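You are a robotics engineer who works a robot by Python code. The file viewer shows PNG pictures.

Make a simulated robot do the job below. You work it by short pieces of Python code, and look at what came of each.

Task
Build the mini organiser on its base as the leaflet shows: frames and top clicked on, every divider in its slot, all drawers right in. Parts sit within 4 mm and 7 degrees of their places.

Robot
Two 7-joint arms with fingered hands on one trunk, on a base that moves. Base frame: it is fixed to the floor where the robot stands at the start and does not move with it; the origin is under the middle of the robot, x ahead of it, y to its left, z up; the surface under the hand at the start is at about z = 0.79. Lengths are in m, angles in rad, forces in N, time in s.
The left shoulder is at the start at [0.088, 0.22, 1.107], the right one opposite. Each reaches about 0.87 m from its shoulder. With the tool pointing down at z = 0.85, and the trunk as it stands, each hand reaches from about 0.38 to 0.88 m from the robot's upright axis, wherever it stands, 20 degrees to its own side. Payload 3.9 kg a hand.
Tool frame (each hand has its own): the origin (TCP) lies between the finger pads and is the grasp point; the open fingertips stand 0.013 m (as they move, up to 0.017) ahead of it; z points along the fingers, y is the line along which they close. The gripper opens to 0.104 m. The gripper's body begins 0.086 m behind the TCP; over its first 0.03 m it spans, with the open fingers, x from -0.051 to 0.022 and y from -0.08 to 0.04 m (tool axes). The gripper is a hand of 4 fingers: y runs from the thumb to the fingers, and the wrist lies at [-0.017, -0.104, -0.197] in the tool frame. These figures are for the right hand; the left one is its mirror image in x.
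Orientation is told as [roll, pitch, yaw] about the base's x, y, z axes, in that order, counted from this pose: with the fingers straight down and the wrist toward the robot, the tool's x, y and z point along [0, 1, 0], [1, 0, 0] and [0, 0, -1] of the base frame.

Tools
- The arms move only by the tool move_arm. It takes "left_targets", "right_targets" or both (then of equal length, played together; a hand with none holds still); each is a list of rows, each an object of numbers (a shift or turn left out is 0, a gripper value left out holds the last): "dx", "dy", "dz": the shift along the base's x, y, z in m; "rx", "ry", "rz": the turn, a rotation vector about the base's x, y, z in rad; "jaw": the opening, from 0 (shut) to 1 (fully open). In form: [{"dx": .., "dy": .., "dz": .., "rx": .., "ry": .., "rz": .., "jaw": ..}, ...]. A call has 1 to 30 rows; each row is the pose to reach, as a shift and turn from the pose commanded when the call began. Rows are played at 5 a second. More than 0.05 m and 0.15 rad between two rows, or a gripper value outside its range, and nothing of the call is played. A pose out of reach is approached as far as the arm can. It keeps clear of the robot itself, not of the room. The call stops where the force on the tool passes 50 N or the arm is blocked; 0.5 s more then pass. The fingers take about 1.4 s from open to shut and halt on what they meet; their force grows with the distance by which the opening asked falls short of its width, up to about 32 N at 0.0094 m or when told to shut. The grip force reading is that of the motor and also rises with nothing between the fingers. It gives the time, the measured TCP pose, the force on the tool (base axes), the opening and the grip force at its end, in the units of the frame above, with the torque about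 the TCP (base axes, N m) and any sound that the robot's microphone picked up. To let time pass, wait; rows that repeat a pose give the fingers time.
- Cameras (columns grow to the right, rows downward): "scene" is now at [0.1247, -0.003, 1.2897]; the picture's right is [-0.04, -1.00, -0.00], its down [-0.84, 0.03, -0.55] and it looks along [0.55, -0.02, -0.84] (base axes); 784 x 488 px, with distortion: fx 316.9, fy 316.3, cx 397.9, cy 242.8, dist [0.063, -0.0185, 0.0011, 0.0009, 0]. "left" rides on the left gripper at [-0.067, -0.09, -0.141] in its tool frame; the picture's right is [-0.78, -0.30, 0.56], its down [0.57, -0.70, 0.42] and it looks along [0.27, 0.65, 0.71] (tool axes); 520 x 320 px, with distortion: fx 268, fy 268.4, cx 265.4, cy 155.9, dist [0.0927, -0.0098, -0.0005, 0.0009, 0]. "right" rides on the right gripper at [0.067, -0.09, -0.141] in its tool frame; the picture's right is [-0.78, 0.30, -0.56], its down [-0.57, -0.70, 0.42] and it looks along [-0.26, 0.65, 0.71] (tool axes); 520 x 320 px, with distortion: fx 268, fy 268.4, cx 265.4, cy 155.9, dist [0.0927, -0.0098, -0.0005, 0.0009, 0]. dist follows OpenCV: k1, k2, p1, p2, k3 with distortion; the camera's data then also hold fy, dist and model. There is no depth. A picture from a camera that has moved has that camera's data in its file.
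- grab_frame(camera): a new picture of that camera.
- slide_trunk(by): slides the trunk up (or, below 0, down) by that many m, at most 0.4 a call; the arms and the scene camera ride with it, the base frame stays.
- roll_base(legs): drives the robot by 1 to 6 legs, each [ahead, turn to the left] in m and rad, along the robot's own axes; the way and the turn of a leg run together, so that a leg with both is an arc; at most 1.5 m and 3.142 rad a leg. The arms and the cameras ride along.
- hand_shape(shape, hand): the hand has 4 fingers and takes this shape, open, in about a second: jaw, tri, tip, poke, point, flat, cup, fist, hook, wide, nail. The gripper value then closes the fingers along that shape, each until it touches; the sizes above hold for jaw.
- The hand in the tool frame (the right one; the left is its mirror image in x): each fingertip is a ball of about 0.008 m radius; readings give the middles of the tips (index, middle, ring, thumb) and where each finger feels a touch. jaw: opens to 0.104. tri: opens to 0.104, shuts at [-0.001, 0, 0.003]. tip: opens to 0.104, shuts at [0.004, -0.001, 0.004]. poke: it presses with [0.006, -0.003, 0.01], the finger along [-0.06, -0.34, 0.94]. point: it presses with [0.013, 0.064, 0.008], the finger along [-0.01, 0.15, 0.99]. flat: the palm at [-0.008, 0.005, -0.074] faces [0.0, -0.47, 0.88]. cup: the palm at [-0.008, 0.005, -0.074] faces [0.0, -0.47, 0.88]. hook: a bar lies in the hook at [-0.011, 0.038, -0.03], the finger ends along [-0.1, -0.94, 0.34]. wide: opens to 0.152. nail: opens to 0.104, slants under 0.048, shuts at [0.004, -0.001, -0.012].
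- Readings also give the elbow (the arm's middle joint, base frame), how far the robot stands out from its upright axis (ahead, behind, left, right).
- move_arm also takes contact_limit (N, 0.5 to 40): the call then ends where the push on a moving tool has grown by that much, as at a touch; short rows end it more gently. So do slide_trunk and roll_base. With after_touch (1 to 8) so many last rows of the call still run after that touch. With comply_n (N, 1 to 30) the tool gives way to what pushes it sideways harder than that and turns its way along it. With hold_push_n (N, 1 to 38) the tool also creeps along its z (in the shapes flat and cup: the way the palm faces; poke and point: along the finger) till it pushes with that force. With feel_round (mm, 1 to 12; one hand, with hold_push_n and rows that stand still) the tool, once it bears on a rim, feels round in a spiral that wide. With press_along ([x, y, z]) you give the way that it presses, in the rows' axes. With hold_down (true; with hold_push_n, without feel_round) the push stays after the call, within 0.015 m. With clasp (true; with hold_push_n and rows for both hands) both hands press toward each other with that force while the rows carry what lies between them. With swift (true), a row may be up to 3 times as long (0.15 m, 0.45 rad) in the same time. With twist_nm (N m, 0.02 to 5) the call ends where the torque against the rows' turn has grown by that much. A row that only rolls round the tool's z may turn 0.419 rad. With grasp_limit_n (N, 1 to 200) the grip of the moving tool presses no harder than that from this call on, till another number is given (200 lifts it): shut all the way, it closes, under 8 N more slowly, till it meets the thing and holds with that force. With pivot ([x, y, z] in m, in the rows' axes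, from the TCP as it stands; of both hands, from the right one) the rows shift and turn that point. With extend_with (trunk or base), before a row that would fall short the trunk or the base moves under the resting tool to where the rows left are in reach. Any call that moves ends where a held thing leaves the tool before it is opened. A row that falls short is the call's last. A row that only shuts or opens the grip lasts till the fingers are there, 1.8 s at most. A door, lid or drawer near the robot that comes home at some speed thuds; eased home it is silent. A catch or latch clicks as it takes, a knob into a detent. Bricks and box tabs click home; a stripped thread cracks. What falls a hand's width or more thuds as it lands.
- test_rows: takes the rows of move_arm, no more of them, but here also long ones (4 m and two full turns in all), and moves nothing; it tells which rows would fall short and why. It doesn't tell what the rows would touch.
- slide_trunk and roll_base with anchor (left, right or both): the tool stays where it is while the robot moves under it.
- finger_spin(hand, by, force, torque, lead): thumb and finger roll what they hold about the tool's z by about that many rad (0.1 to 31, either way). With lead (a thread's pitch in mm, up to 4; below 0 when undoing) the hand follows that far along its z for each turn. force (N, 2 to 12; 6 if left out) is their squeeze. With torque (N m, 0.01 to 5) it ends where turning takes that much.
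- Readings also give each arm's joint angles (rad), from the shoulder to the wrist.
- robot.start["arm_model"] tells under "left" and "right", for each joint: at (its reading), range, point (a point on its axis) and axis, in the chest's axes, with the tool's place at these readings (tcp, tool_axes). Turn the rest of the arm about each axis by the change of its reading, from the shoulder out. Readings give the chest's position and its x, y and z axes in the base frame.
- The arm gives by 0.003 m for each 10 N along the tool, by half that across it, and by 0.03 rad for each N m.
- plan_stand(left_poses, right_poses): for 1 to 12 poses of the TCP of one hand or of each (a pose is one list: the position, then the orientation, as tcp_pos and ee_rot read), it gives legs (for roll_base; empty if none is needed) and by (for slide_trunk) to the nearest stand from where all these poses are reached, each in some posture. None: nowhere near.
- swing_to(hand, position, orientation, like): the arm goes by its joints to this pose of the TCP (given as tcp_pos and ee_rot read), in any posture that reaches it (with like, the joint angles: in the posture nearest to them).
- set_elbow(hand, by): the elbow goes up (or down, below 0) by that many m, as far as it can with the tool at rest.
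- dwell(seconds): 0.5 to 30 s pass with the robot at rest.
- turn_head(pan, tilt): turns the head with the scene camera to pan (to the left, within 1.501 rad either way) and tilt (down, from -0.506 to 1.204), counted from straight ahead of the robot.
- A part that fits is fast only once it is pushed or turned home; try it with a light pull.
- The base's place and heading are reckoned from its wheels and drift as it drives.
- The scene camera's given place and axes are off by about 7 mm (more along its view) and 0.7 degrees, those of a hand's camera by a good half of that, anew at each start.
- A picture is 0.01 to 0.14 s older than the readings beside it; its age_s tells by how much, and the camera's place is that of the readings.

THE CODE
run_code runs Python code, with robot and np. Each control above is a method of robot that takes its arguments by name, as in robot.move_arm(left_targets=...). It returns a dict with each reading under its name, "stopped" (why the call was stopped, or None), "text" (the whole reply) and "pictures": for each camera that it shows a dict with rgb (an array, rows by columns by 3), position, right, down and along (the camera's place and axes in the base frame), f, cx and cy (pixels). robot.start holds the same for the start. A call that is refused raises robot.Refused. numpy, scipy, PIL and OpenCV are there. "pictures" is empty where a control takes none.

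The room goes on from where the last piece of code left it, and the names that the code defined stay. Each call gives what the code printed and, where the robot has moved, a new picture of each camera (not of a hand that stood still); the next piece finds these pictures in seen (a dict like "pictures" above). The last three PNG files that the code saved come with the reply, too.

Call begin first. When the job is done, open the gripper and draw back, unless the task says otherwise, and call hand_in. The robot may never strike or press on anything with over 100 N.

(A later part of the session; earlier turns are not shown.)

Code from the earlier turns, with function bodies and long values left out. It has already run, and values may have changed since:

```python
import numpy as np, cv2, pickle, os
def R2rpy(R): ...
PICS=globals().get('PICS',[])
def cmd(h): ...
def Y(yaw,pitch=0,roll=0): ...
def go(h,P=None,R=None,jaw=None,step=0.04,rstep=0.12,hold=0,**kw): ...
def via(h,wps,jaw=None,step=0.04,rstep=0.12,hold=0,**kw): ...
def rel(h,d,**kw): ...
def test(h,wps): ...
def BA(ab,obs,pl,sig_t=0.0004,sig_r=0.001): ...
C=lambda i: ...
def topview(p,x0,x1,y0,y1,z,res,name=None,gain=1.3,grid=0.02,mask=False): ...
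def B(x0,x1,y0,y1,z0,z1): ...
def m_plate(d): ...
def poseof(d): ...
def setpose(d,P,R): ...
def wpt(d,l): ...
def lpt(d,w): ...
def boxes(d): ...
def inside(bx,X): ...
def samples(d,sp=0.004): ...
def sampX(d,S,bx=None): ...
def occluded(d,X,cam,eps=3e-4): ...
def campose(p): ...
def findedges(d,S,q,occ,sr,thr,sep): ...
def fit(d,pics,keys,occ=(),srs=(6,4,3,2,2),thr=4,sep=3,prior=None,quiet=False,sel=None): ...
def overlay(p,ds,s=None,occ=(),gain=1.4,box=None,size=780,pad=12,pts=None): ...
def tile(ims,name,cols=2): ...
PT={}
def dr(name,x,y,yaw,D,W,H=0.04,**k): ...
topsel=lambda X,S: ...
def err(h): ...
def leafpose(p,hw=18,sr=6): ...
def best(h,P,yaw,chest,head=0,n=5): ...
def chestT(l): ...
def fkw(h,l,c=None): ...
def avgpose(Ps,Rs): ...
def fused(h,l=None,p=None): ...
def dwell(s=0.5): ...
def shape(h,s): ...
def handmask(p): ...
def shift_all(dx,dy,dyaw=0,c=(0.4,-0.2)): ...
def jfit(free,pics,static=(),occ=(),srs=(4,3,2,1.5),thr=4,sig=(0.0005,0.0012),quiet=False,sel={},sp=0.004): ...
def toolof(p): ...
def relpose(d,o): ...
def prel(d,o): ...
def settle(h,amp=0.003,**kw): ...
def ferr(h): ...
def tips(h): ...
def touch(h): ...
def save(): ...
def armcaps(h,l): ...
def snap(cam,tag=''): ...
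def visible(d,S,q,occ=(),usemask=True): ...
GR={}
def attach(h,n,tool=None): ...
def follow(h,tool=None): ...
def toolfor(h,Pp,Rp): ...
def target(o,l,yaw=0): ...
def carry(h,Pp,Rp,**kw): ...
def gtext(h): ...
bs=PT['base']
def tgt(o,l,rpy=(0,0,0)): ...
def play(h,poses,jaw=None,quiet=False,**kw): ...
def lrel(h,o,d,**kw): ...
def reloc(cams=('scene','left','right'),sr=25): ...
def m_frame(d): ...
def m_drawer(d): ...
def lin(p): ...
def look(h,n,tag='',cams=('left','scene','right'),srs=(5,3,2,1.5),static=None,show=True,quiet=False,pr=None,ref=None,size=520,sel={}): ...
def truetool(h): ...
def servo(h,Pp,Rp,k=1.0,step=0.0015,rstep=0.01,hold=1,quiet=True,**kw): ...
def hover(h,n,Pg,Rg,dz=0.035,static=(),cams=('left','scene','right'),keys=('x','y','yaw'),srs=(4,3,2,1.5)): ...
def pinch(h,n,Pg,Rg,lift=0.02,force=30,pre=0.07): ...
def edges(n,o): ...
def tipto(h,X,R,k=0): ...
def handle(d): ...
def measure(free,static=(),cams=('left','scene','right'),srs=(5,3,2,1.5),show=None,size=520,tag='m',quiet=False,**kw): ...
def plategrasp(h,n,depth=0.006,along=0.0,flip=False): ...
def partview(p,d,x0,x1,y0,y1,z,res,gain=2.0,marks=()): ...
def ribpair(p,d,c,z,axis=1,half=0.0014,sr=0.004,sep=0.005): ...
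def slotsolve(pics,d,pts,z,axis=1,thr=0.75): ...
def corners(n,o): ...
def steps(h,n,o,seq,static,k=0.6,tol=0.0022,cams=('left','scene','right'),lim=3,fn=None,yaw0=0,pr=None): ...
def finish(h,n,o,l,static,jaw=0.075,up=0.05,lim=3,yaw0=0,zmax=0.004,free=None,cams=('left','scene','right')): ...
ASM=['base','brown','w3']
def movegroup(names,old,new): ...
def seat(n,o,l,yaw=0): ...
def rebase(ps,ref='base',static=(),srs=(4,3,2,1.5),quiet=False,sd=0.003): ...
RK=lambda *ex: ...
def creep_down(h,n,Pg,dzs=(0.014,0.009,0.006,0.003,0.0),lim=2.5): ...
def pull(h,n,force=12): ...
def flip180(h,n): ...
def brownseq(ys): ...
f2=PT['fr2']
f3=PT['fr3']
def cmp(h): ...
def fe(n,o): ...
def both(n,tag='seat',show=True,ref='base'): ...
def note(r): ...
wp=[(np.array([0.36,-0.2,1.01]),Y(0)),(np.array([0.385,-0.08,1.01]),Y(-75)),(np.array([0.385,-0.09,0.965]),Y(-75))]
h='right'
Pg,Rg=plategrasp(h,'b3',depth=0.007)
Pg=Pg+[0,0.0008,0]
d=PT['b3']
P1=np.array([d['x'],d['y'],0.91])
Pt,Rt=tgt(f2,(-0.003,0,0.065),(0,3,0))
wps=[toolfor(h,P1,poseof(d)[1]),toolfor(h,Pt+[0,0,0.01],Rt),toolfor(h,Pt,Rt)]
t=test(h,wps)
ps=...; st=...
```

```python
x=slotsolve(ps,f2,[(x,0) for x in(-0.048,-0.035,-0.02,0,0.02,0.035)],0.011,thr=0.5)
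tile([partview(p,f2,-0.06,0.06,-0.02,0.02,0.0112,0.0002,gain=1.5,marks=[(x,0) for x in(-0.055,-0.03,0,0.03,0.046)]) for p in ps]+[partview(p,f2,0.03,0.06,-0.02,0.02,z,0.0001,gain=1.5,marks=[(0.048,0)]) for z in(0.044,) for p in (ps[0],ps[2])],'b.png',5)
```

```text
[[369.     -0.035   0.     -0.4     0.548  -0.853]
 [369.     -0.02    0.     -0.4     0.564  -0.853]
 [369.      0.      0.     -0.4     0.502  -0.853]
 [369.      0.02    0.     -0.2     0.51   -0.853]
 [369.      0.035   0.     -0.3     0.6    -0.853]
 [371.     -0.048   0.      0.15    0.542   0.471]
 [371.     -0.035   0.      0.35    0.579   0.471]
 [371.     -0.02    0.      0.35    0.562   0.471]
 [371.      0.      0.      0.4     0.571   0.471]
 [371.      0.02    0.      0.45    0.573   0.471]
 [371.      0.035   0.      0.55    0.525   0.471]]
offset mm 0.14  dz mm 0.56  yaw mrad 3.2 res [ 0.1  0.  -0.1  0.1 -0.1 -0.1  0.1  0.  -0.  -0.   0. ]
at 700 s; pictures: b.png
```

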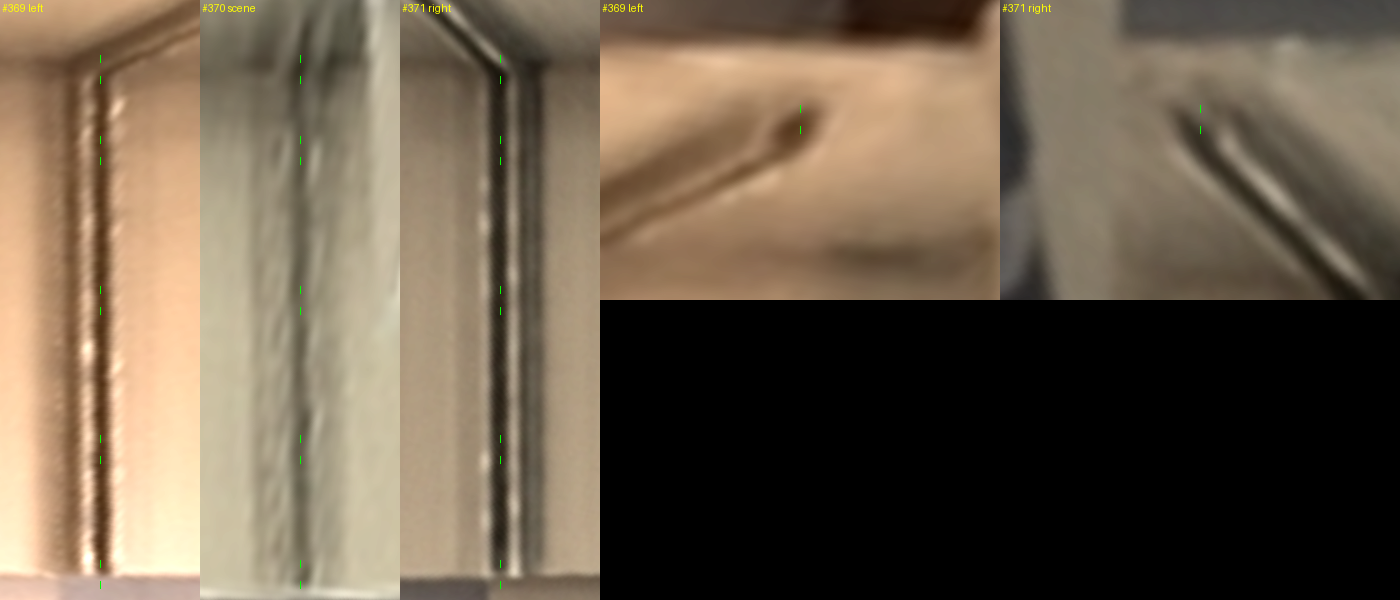

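```python
for f_ in (f2,f3): f_['fh']=0.006; f_['rh']=0.0445
PRP=dict(x=0.001,y=0.0008,z=0.001,yaw=0.006,roll=0.012,pitch=0.012)
ok=steps(h,'b3',f2,[((-0.004,0,0.056),(0,1.5,0)),((-0.004,0,0.0525),(0,1.5,0)),((-0.004,0,0.0495),(0,1.5,0))],st,pr=PRP); cmp(h)
```

```text
b3 in fr2: xyz=[-2.4 -0.5 56. ] rpy=[-0.06  1.27  0.09]
     bottom corners [[-54.4, -0.6, 57.1], [49.6, -0.4, 54.8]]
     slip in hand z [0.6 0.6] F [0.1, -0.1, 0.3] T [-0.01, -0.03, 0.03]
  b3 in fr2: xyz=[-2.8  0.8 52.7] rpy=[0.11 1.27 0.09]
     bottom corners [[-54.8, 0.7, 53.8], [49.2, 0.8, 51.5]]
     slip in hand z [-0.7 -0.7] F [-0.4, 0.2, 0.6] T [0.0, -0.02, 0.04]
  b3 in fr2: xyz=[-2.4  0.5 49.7] rpy=[0.05 1.39 0.01]
     bottom corners [[-54.4, 0.5, 50.9], [49.5, 0.5, 48.4]]
     slip in hand z [0.6 0.1] F [-0.1, -0.2, -0.8] T [0.01, 0.01, 0.0]
  true-cmd [3.  0.6 0.4] [ 0.08 -0.13  0.28]  fused-cmd [2.4 0.4 0.3] [ 0.08 -0.06  0.31]  inhand [ 1.3 -2.9 35. ] [ -3.56  -0.2  -90.28]
at 705 s; pictures: scene, right, a.png
```

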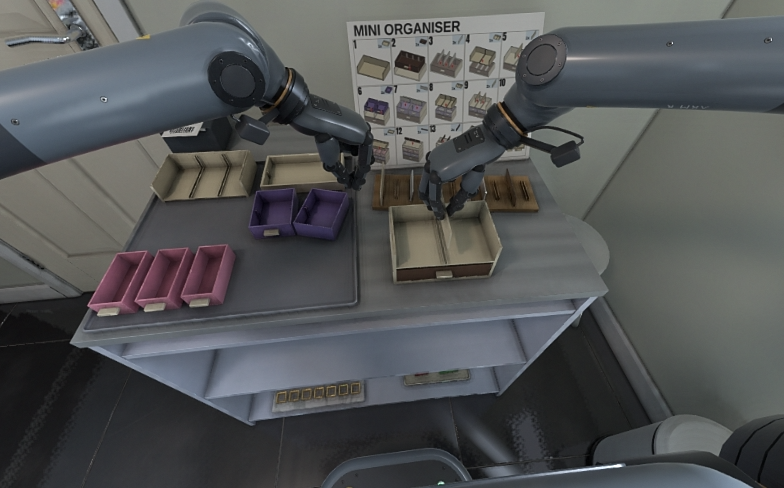

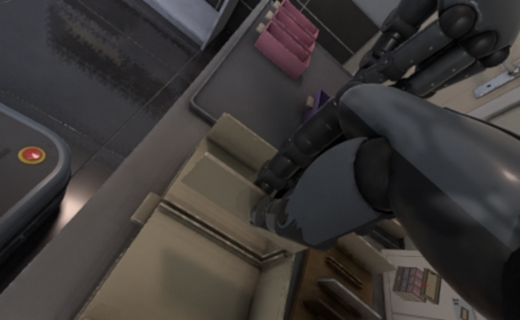

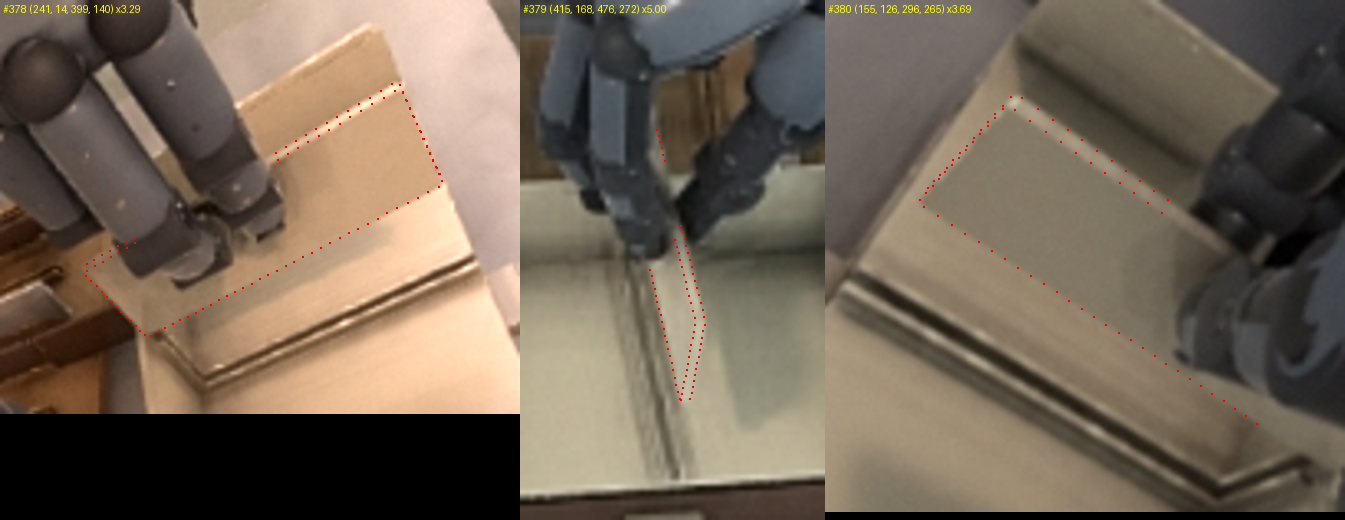

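```python
ok=steps(h,'b3',f2,[((-0.0052,-0.0001,0.0475),(0,1.5,0)),((-0.0052,0,0.0445),(0,1.5,0)),((-0.0048,0,0.0415),(0,1.5,0)),((-0.0048,0,0.038),(0,1.2,0))],st,pr=PRP); cmp(h)
```

```text
b3 in fr2: xyz=[-4.3 -0.5 47.7] rpy=[ 0.21  1.57 -0.07]
     bottom corners [[-56.3, -0.4, 49.1], [47.7, -0.5, 46.3]]
     slip in hand z [-0.6 -0.6] F [-0.3, -0.8, -0.6] T [-0.02, 0.0, 0.0]
  b3 in fr2: xyz=[-3.8 -0.4 44.1] rpy=[ 0.22  1.57 -0.12]
     bottom corners [[-55.8, -0.3, 45.5], [48.2, -0.5, 42.7]]
     slip in hand z [0.2 0.2] F [0.9, 0.4, -0.1] T [-0.01, 0.0, -0.01]
  b3 in fr2: xyz=[-4.6 -0.5 41.3] rpy=[0.03 1.29 0.03]
     bottom corners [[-56.6, -0.5, 42.5], [47.4, -0.4, 40.1]]
     slip in hand z [-0.2 -0.2] F [0.8, -0.6, -0.3] T [0.02, -0.01, 0.01]
  b3 in fr2: xyz=[-3.   0.  37.7] rpy=[-0.23  1.23 -0.  ]
     bottom corners [[-55.0, 0.0, 38.8], [49.0, 0.0, 36.5]]
     slip in hand z [0.2 0.1] F [0.1, 0.2, 0.2] T [-0.02, -0.03, 0.02]
  true-cmd [ 2.9 -0.3 -0.5] [ 0.02 -0.07 -0.01]  fused-cmd [ 2.8 -0.3 -0.4] [ 0.02 -0.08 -0.01]  inhand [ 1.2 -3.4 34.6] [ -3.45  -0.16 -90.25]
at 709 s; pictures: scene, right, a.png
```

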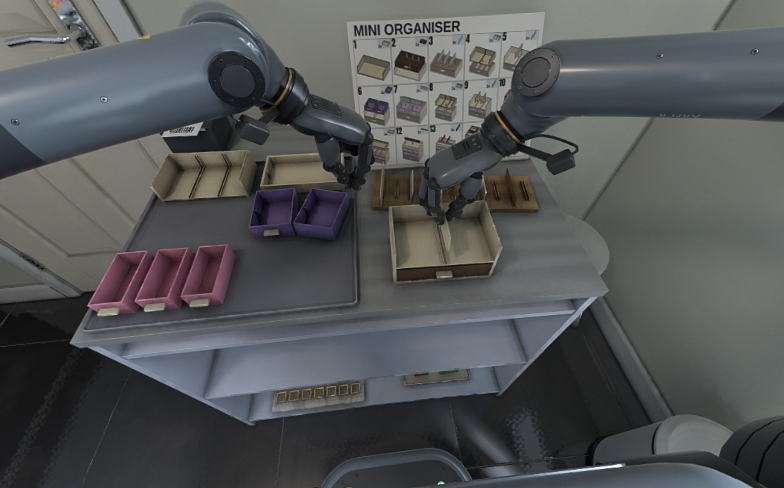

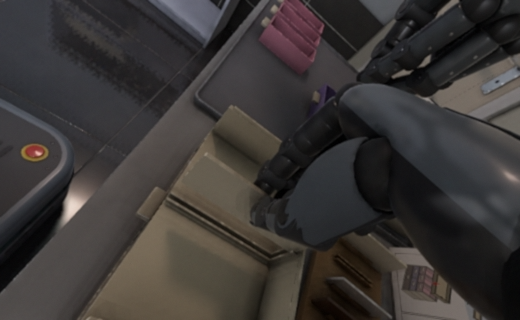

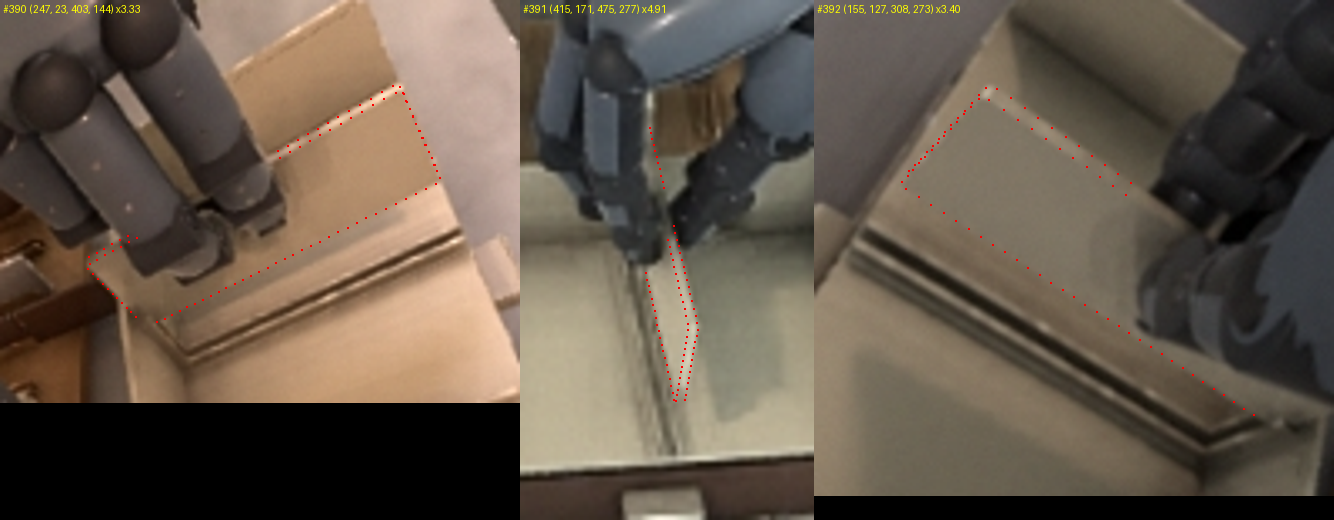

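```python
ok=steps(h,'b3',f2,[((-0.0045,0,z),(0,p_,0)) for z,p_ in((0.031,1.2),(0.024,1.2),(0.018,1.2),(0.0145,1.2),(0.0118,1.0),(0.0092,0.3))],st,pr=PRP); cmp(h)
```

```text
b3 in fr2: xyz=[-3.3 -0.1 31.2] rpy=[-0.37  1.64 -0.02]
     bottom corners [[-55.3, -0.1, 32.7], [48.6, -0.1, 29.7]]
     slip in hand z [-0.6  0.1] F [0.2, -0.8, 0.1] T [0.03, 0.0, -0.01]
  b3 in fr2: xyz=[-3.5  0.  24. ] rpy=[0.16 1.3  0.2 ]
     bottom corners [[-55.4, -0.2, 25.2], [48.5, 0.2, 22.8]]
     slip in hand z [-0.5 -0.1] F [0.1, 0.3, -0.1] T [0.01, -0.05, -0.01]
  b3 in fr2: xyz=[-3.9 -0.1 17.2] rpy=[0.11 1.67 0.4 ]
     bottom corners [[-55.9, -0.5, 18.7], [48.0, 0.3, 15.7]]
     slip in hand z [-0.1  0.5] F [-0.3, 0.1, 0.3] T [0.0, 0.02, 0.0]
  b3 in fr2: xyz=[-3.5 -0.  14.6] rpy=[-0.12  1.55 -0.03]
     bottom corners [[-55.5, -0.0, 16.0], [48.5, -0.1, 13.2]]
     slip in hand z [-0.6  0.1] F [-0.4, -0.6, -0.2] T [0.04, 0.01, -0.04]
  b3 in fr2: xyz=[-4.5  0.  12.1] rpy=[-0.25  1.2   0.07]
     bottom corners [[-56.4, -0.0, 13.2], [47.5, 0.1, 11.0]]
     slip in hand z [-0.5 -0.2] F [-0.8, 0.1, -0.3] T [0.01, -0.02, -0.03]
  b3 in fr2: xyz=[-3.1  0.4 10.1] rpy=[-0.12  0.16  0.24]
     bottom corners [[-55.1, 0.2, 10.2], [48.9, 0.6, 9.9]]
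     slip in hand z [0.3 0.1] F [0.1, 0.6, -0.2] T [0.01, 0.03, 0.02]
  true-cmd [2.3 0.3 0.8] [ 0.12 -0.03  0.15]  fused-cmd [2.3 0.6 1.2] [ 0.1  -0.07  0.16]  inhand [ 1.6 -3.9 33.8] [ -4.14   1.28 -89.67]
at 717 s; pictures: scene, right, a.png
```

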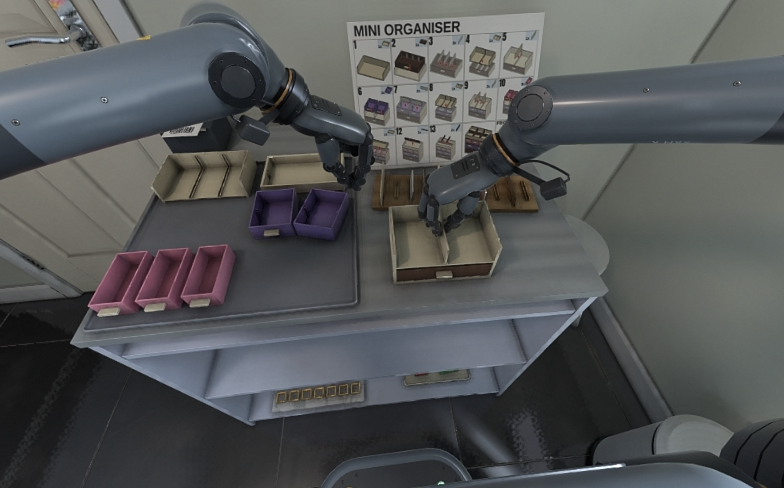

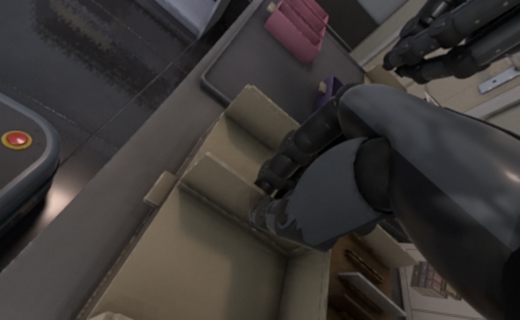

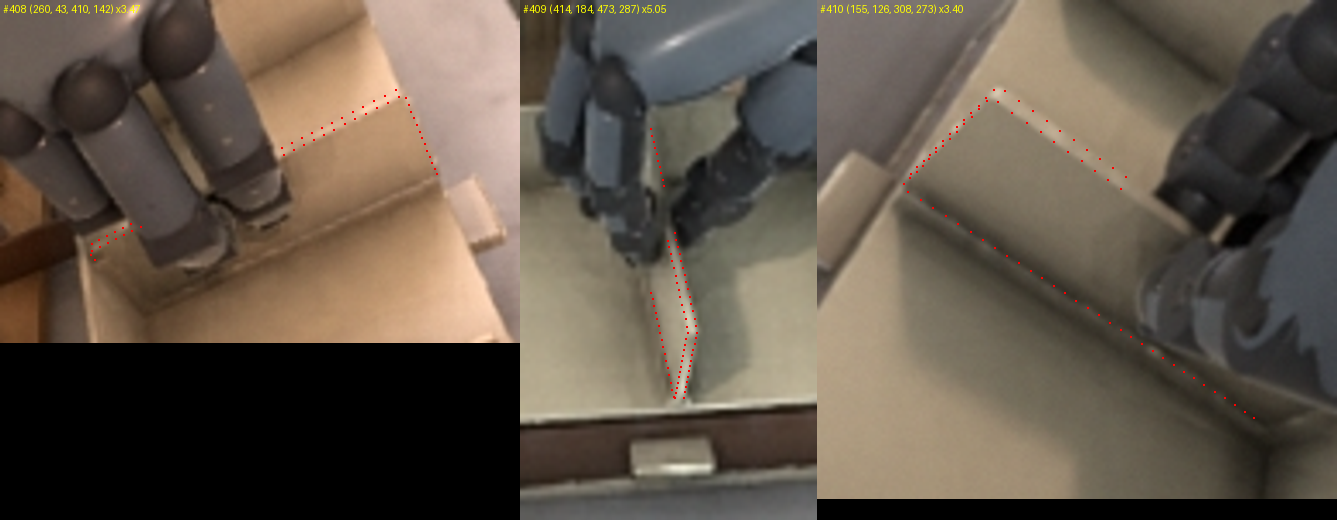

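```python
r=servo(h,*tgt(f2,(-0.0035,0,0.0045)),k=0.6,step=0.001,contact_limit=3,hold=2,quiet=False); print(gtext(h))
ps=look(h,'b3',static=st,ref=f2,show=False,quiet=True,srs=(3,2,1.5),pr=PRP); corners('b3',f2); cmp(h)
if relpose(PT['b3'],f2)[0][2]<0.008:
    rel(h,(0,0,0),jaw=0.08,hold=2,quiet=True); GR.pop(h); print(gtext(h))
    rel(h,(0,0,0.016),step=0.002,contact_limit=3,quiet=True); rel(h,(0,0,0.04),step=0.01,hold=1); dwell()
    ps=measure([(PT['b3'],dict(x=0.002,y=0.001,z=0.002,yaw=0.01,roll=0.03,pitch=0.02))],static=st,srs=(3,2,1.5)); prel(PT['b3'],f2)
```

```text
STOP stopped in row 6 (right hand): the force on the tool changed by as much as was asked; the comma
right t=719 P=[ 0.3501 -0.2392  0.8774] rpy=[-1.1 -4.  88.6] err=[ 2.2  0.1 -0.3] rerr=[0.1 0.  0.1] F=[-0.7, 0.5, 1.0] T=[0.02, 0.01, 0.02] gap=0.0 grip=12.6
right_finger_gap: 0.0 | right_grip_force: 12.6 | right_fingertips: [[0.0071, 0.006, 0.004], [-0.011, 0.0059, 0.0045], [-0.0301, -0.0038, -0.0642], [0.0001, -0.0078, 0.0014]] | right_touch: [[0.0072, 0.0006, 0.0027], [-0.0104, 0.0017, 0.0027], -, [0.0003, -0.0022, 0.0029]]
  b3 in fr2: xyz=[-2.5 -0.3  7.5] rpy=[-0.27  0.03  0.23]
     bottom corners [[-54.5, -0.5, 7.5], [49.5, -0.1, 7.5]]
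  true-cmd [ 2.6 -0.  -0.3] [ 0.06 -0.03  0.17]  fused-cmd [ 2.3 -0.1  0.2] [ 0.06 -0.    0.18]  inhand [ 1.6 -4.2 33.8] [ -4.28   1.21 -89.65]
right_finger_gap: 0.008 | right_grip_force: 0.1 | right_fingertips: [[0.0084, 0.0118, 0.0038], [-0.0109, 0.0118, 0.0031], [-0.0305, -0.0072, -0.0539], [0.0, -0.0117, 0.0034]]
right t=724 P=[ 0.3506 -0.2409  0.9326] rpy=[-1.  -4.  88.6] err=[ 2.7 -1.6 -1.1] rerr=[0.1 0.1 0.2] F=[0.3, 0.5, -0.1] T=[0.0, 0.0, -0.01] gap=0.008 grip=0.0
  b3 x=349.8(0.5) y=-241.8(0.4) z=843.1(0.3) yaw=-1.02(0.26) roll=-1.08(0.70) pitch=-0.14(0.44) n [62, 81, 66]
  med 0.42 pic shifts [[0.0, -0.1, 0.0], [0.0, 0.2, 0.1], [0.0, 0.2, 0.0]]
  b3 in fr2: xyz=[-2.3 -1.   7.1] rpy=[-1.08 -0.14  0.19]
at 724 s; pictures: scene, right, a.png
```

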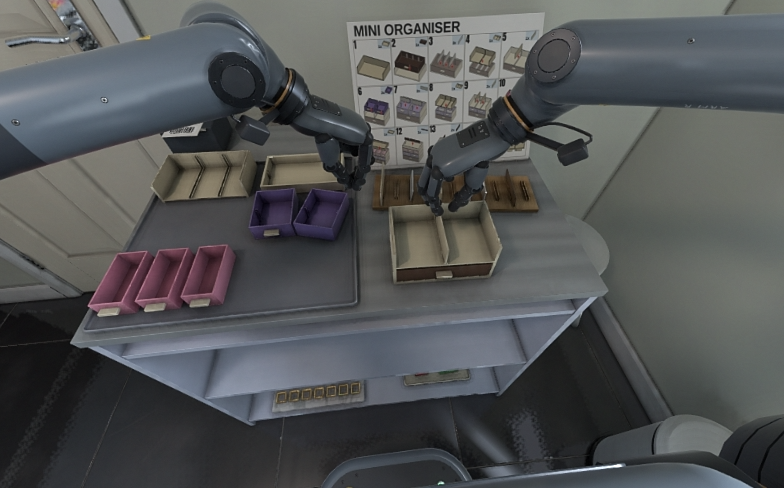

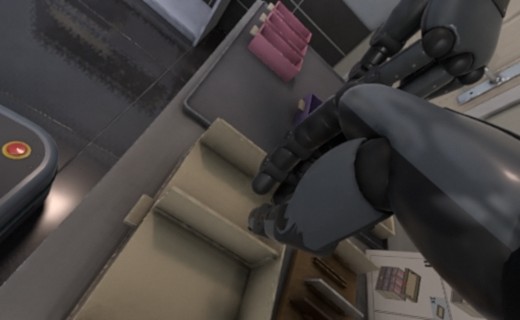

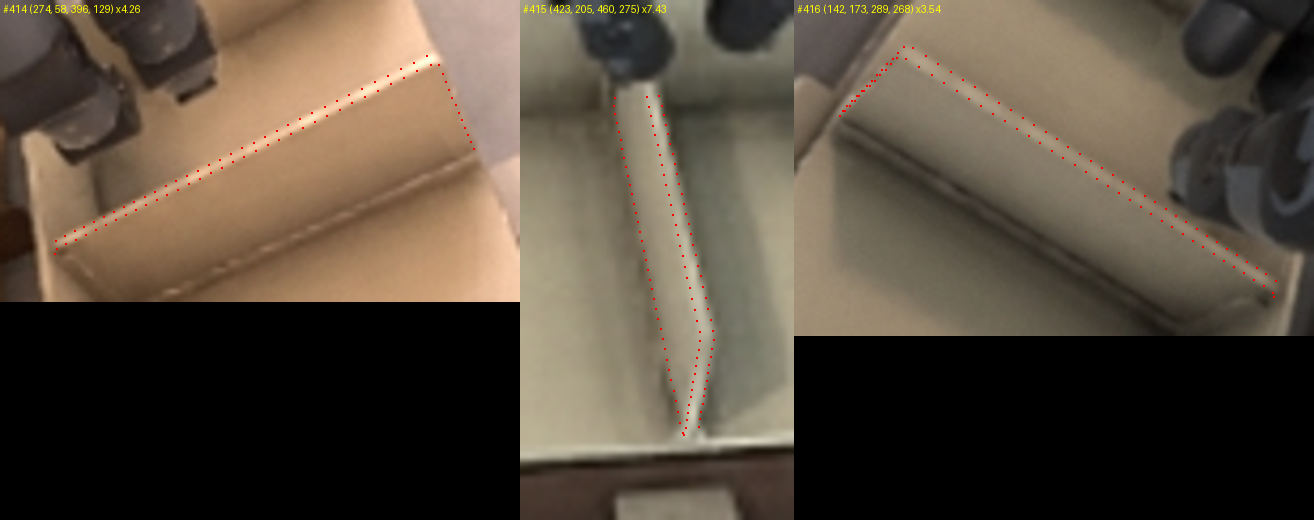

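```python
seat('b3',f2,(-0.0023,0,0.007)); ASM.append('b3'); f2['f']=f3['f']=0.0065; save()
rel('right',(0,0,0.05),step=0.015,quiet=True)
go('right',np.array([0.40,-0.43,0.985]),Y(85),step=0.02,rstep=0.05,quiet=True)
h='left'; pa=PT['purA']; pb=PT['purB']
def backgrasp(d,depth=0.010,dx=0.0,dyaw=0): return wpt(d,(d['D']/2-d['t']/2+dx,0,d['H']-depth))+[0,0,0.003],Y(np.degrees(d['yaw'])+dyaw)
Pg,Rg=backgrasp(pa)
wp=[(np.array([0.42,-0.03,0.99]),Y(-70)),(Pg+[-0.02,0,0.14],Rg),(Pg+[0,0,0.07],Rg)]
t=test(h,wp); print(t[:100])
if t.startswith('every'):
    via(h,wp,jaw=0.1,step=0.02,rstep=0.07,quiet=True)
    ps=hover(h,'purA',Pg,Rg,dz=0.03,static=[f3,PT['top'],f2,bs])
```

```text
every row is in reach
left fingertips at the last pose, as now bent (base frame): [[0.535, 0.07, 0.8
ferr [ 2.38 -2.56 -1.96  0.07 -0.76 -0.24]
  purA x=483.4(0.4) y=81.6(0.2) yaw=1.67(0.27) n [110, 274, 230]
  med 0.44 pic shifts [[0.1, 0.4, 0.3], [0.0, 0.3, -0.1], [0.2, 0.8, -0.0]]
tips in part [[58.7, -12.5, 54.6], [60.5, 5.9, 54.7], [39.5, 25.4, 113.0], [32.9, -4.5, 55.7]]
at 738 s; pictures: scene, right, left, a.png
```

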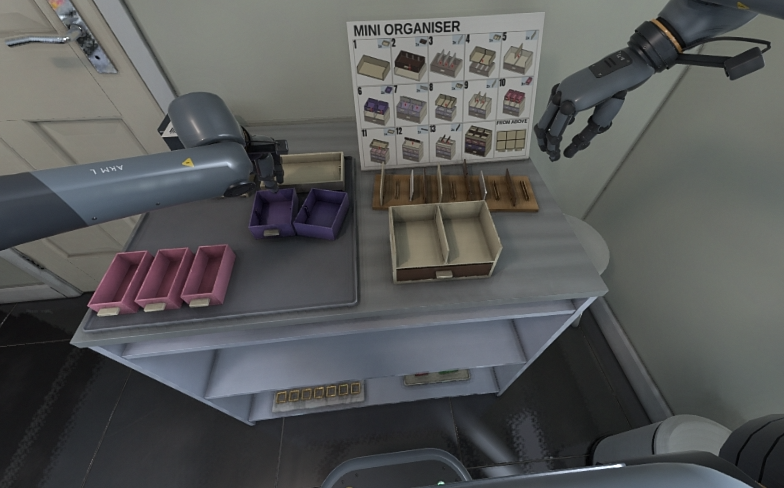

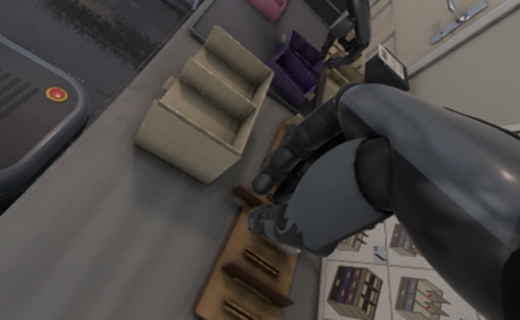

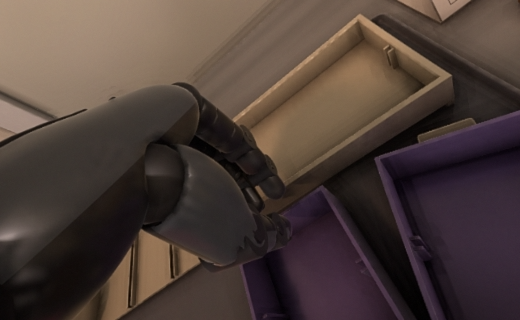

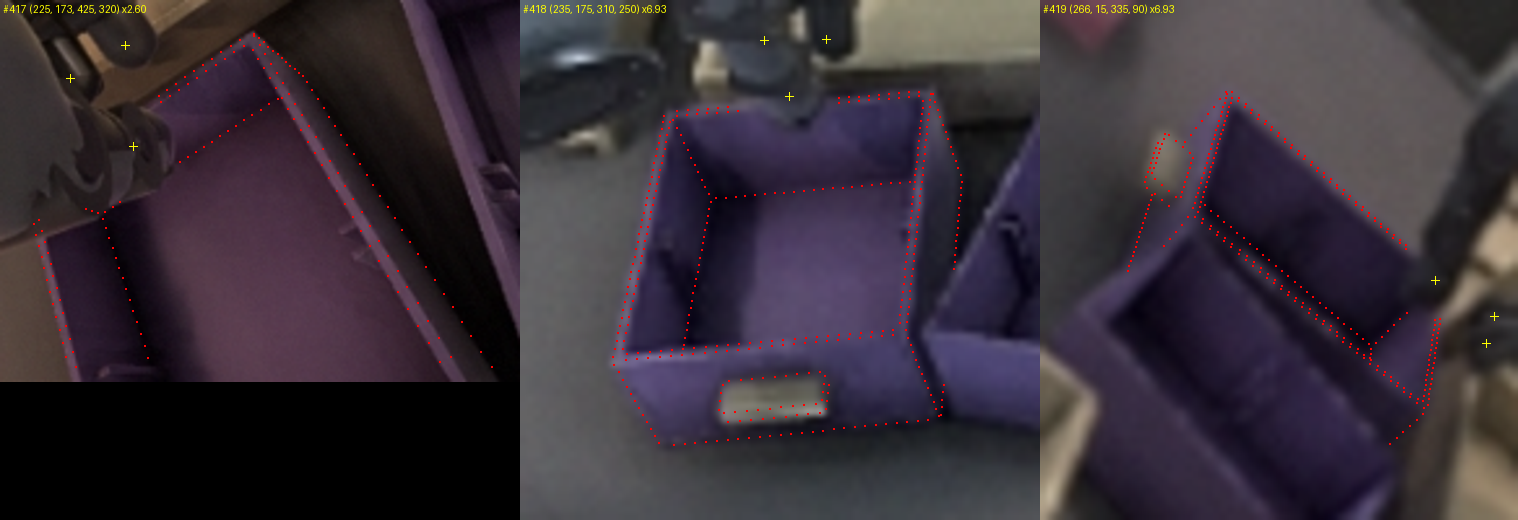

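```python
tp=PT['top']
jfit([(pa,['x','y','yaw']),(pb,['x','y','yaw']),(tp,['x','y','yaw']),(f3,['x','y','yaw'])],ps,static=[f2,bs],occ=PT.values(),srs=(6,4,3,2,1.5))
tile([overlay(p,[pa,pb,tp],occ=PT.values(),size=780) for p in ps[:2]],'a.png',2)
print('gap behind purA',(lpt(tp,wpt(pa,(pa['D']/2,0,0)))[0]+0.055)*1000)
```

```text
purA x=483.8(0.5) y=81.3(0.3) yaw=1.67(0.27) n [110, 275, 226]
  purB x=472.2(0.4) y=-17.0(0.3) yaw=163.12(0.22) n [115, 276, 249]
  top x=612.0(0.4) y=30.7(0.4) yaw=0.13(0.18) n [253, 248, 94]
  fr3 x=612.3(0.5) y=244.4(0.7) yaw=0.39(0.41) n [202, 156, 310]
  med 0.42 pic shifts [[0.1, -0.0, 0.1], [0.0, 0.3, 0.0], [0.2, 0.7, 0.1]]
gap behind purA -21.8449722664116
at 738 s; pictures: a.png
```

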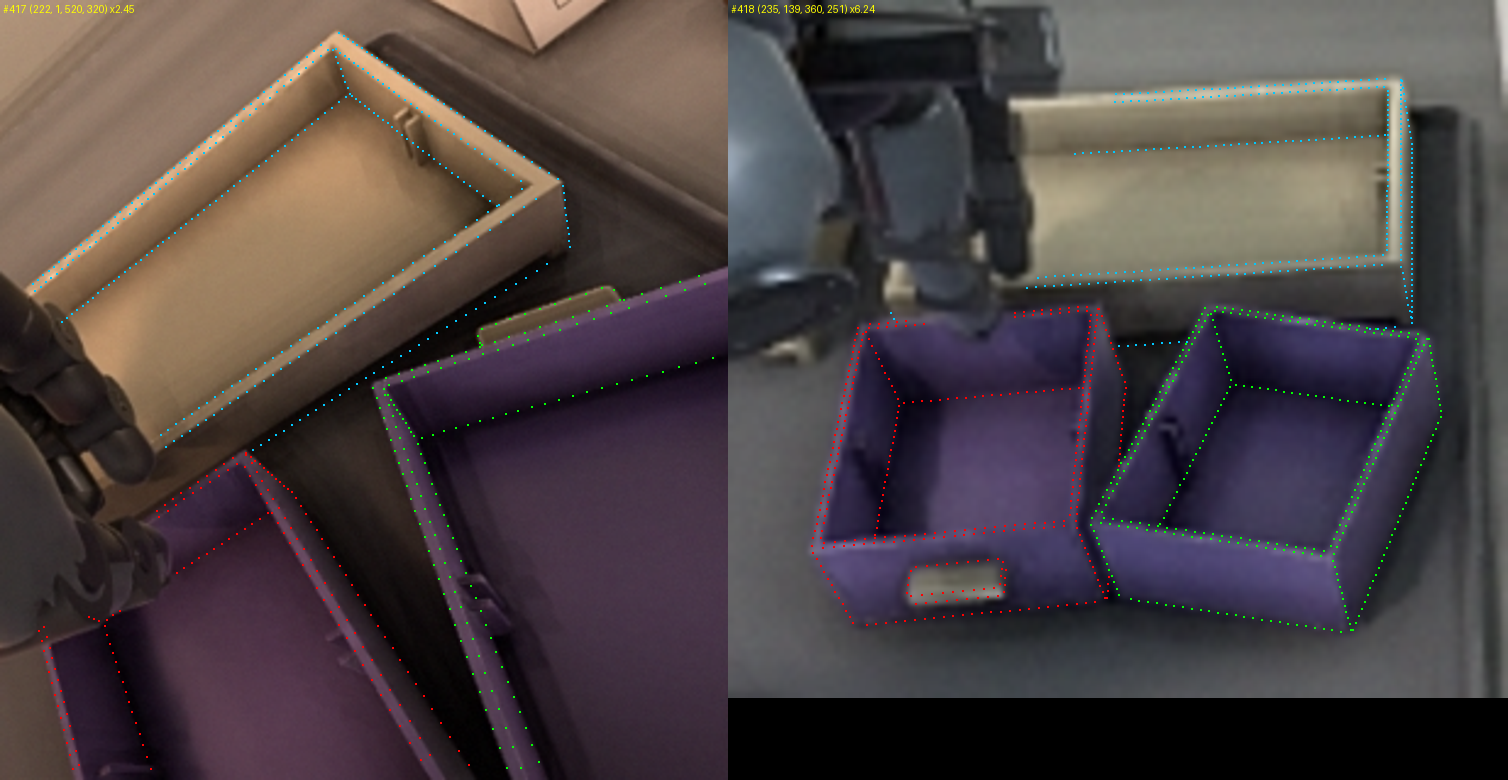

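```python
def aligned(h,Pg,Rg,dz,jaw=None,k=0.7):
    """hover dz over Pg, correct the arm's offset; returns the corrected aim"""
    go(h,Pg+[0,0,dz+0.004],Rg,jaw=jaw,step=0.004,rstep=0.03,contact_limit=3,quiet=True); go(h,Pg+[0,0,dz],Rg,step=0.002,contact_limit=3,hold=2,quiet=True)
    e=fused(h)[0]-cmd(h)[0]; print('offset',(e*1000).round(1)); return Pg-k*e*[1,1,0]
Pg,Rg=backgrasp(pa,depth=0.009,dx=-0.0007); Pg=Pg+[0,-0.001,0]
Pc=aligned(h,Pg,Rg,0.022,jaw=0.07)
ok=creep_down(h,'purA',Pc,dzs=(0.018,0.013,0.009,0.006,0.003,0.0)); print(ok)
```

```text
offset [ 2.2 -3.8 -1.8]
0.018 idx [ 61.5 -10.9  43.2] mid [62.3  9.  43.7] thumb [38.5 -2.  43.9] [-0.5, 0.2, 0.0] []
0.013 idx [61.3 -9.4 37.5] mid [62.2 10.4 37.9] thumb [38.3 -0.5 38.2] [0.8, -0.5, -0.7] []
0.009 idx [61.8 -8.8 34.7] mid [62.7 11.1 35.1] thumb [38.8  0.2 35.4] [0.1, 0.4, -0.2] []
0.006 idx [62.2 -9.3 32.7] mid [62.8  9.6 33.5] thumb [39.2 -0.4 33.4] [0.0, -0.8, 1.8] ['left_touch: [-, [0.0111, 0.0213, 0.0061], -, -]']
0.003 idx [62.2 -9.4 31.4] mid [62.  10.3 33.1] thumb [39.2 -0.5 32. ] [-0.6, 1.1, 4.3] ['left_touch: [-, [0.0109, 0.022, 0.0048], -, -]']
  STOP stopped in row 2 (left hand): the force on the tool changed by as much as was asked; the comman
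0.0 idx [61.8 -9.9 31.9] mid [61.9  9.9 32.8] thumb [38.8 -1.  32.4] [-2.6, -0.1, 2.0] ['left_touch: [-, [0.0114, 0.0222, 0.0068], -, -]']
False
at 745 s; pictures: scene, left
```

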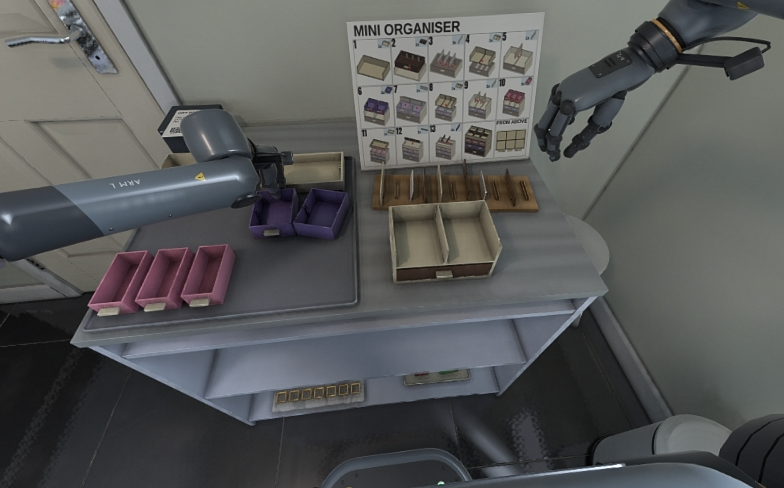

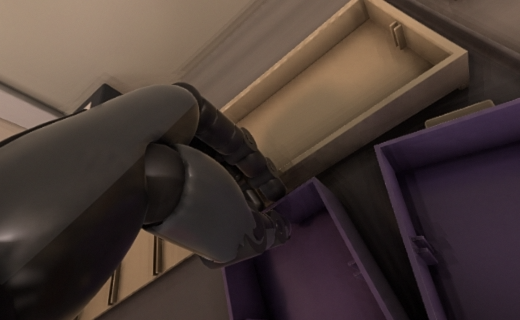

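```python
P,R=fused(h); Pc_,Rc_=cmd(h); print((P-Pc_)*1000)
rel(h,(-0.0005,0,0.0012),hold=1,quiet=True)
rel(h,(0,0,0),jaw=0,hold=3,grasp_limit_n=12,quiet=True); print(gtext(h))
r=rel(h,(-0.02,0.002,0.0),step=0.002,hold=1,contact_limit=4)
rel(h,(0,0,0),jaw=0.1,hold=2,quiet=True); print(gtext(h))
pa['x']-=0.02; pa['y']+=0.002
ps=measure([(pa,['x','y','yaw']),(tp,['x','y','yaw']),(pb,['x','y','yaw'])],static=[f2,bs,f3],srs=(5,3,2,1.5)); print((lpt(pa,tips(h))*1000).round(1))
```

```text
[ 3.2117 -3.1169  1.3067]
left_finger_gap: 0.0 | left_grip_force: 11.8 | left_fingertips: [[-0.007, 0.007, 0.0047], [0.0109, 0.0077, 0.0034], [0.0297, -0.0059, -0.0634], [-0.0001, -0.0069, 0.0033]] | left_touch: [[-0.006, 0.002, 0.004], [0.011, 0.0023, 0.0043], -, [0.0, -0.0006, 0.0025]]
left t=750 P=[0.5161 0.0828 0.8279] rpy=[ 0.2 -1.2  1.7] err=[ 4.8 -3.6 -0.2] rerr=[ 0.3 -1.2 -0. ] F=[0.3, -0.5, -0.4] T=[-0.02, 0.0, -0.03] gap=0.0 grip=11.5
left_finger_gap: 0.0085 | left_grip_force: 0.2 | left_fingertips: [[-0.0083, 0.0118, 0.0041], [0.011, 0.013, 0.0045], [0.0303, -0.0063, -0.0541], [-0.0001, -0.0139, 0.0032]]
  purA x=466.9(0.4) y=83.6(0.3) yaw=2.28(0.27) n [94, 268, 225]
  top x=613.0(0.4) y=30.9(0.4) yaw=-0.20(0.22) n [229, 259, 104]
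  purB x=472.3(0.3) y=-16.7(0.3) yaw=163.15(0.18) n [125, 276, 238]
  med 0.44 pic shifts [[0.3, -0.2, 0.1], [0.0, 0.3, -0.1], [0.2, 0.6, 0.2]]
[[ 60.6 -10.2  32.6]
 [ 62.1   9.1  32.3]
 [ 41.7  28.4  90.5]
 [ 35.   -1.7  32.9]]
at 751 s; pictures: scene, left, a.png
```

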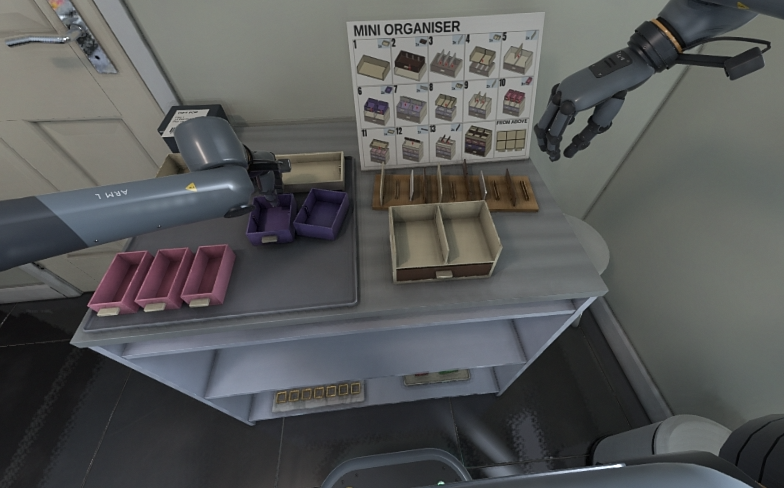

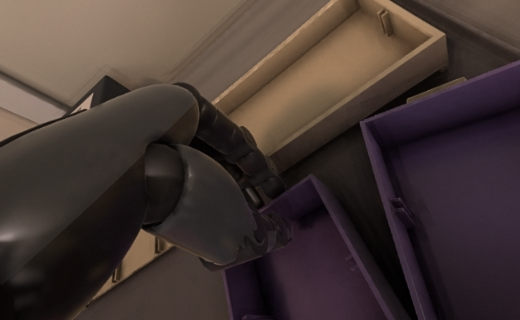

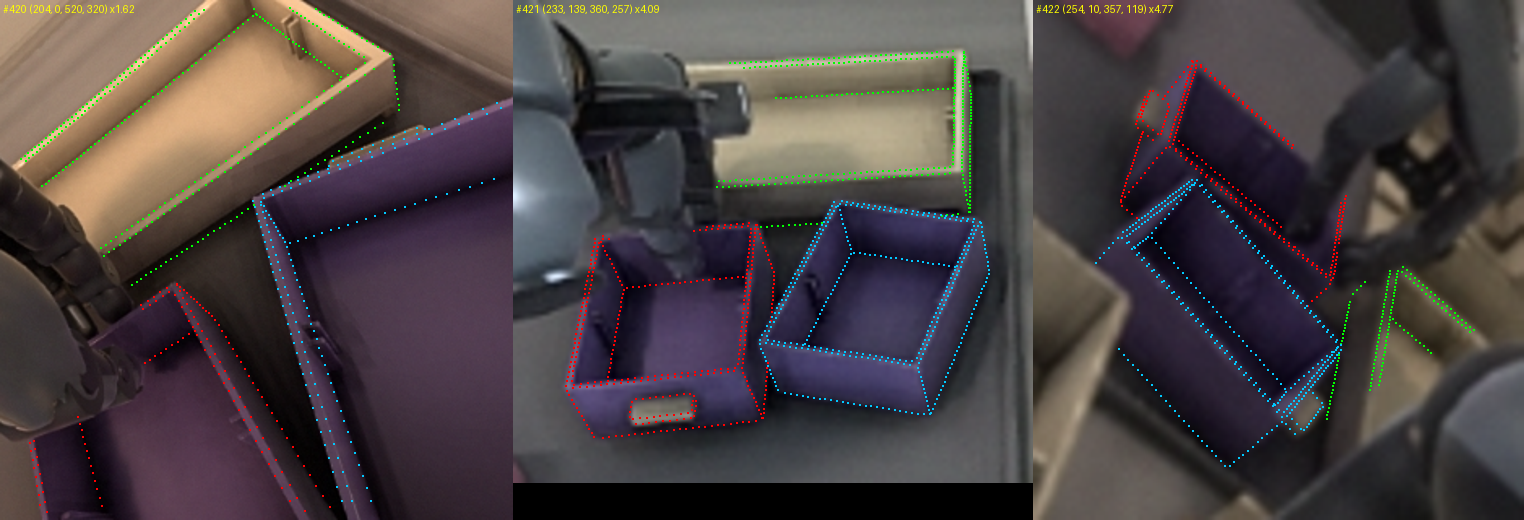

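```python
r=rel(h,(0.001,0.0008,-0.005),step=0.002,hold=1,contact_limit=3,quiet=True)
if not r['stopped']:
    rel(h,(0,0,0),jaw=0,hold=3,grasp_limit_n=30,quiet=True); print(gtext(h)); attach(h,'purA')
    rel(h,(0,0.001,0.02),step=0.003,hold=1,contact_limit=5); dwell(); print(gtext(h))
    ps=look(h,'purA',static=[tp,pb,f3,f2,bs],ref=tp); print((lpt(pa,tips(h))*1000).round(1)); cmp(h)
```

```text
left_finger_gap: 0.0001 | left_grip_force: 29.5 | left_fingertips: [[-0.0072, 0.0057, 0.0048], [0.0109, 0.006, 0.0035], [0.0298, -0.0076, -0.0612], [0.0005, -0.0066, 0.0019]] | left_touch: [[-0.0068, 0.0004, 0.0057], [0.0112, 0.0009, 0.0032], -, [0.0011, -0.0007, 0.0028]]
left t=756 P=[0.5167 0.0844 0.8442] rpy=[ 0.2 -1.4  1.5] err=[ 4.4 -3.8  1.1] rerr=[ 0.3 -1.4 -0.1] F=[-0.7, -0.2, -1.9] T=[-0.05, -0.04, 0.01] gap=0.0001 grip=29.9
left_finger_gap: 0.0001 | left_grip_force: 30.2 | left_fingertips: [[-0.0072, 0.0057, 0.0048], [0.0109, 0.006, 0.0035], [0.0306, -0.0051, -0.0637], [0.0005, -0.0066, 0.0019]] | left_touch: [[-0.0071, 0.0004, 0.0041], [0.0103, 0.0007, 0.0028], -, [0.0002, -0.0016, 0.0027]]
  purA x=465.7(0.5) y=85.8(0.2) z=813.5(0.4) yaw=2.16(0.26) roll=2.14(0.28) pitch=0.45(0.54) n [83, 274, 210]
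  med 0.42 pic shifts [[0.1, 0.2, 0.4], [0.0, 0.3, -0.1], [0.2, 0.7, 0.2]]
  purA in top: xyz=[-147.5   54.4   21.3] rpy=[2.14 0.45 2.36]
[[55.8 -8.5 25.9]
 [56.3  9.7 26.6]
 [43.3 31.7 92.7]
 [43.5 -0.6 28.1]]
  true-cmd [ 3.7 -3.1 -0.2] [ 0.21 -1.25 -0.05]  fused-cmd [ 3.8 -2.6  0.2] [ 0.24 -1.3  -0.07]  inhand [  2.1 -50.8  28.2] [1.98 1.71 0.54]
at 756 s; pictures: scene, left, a.png
```

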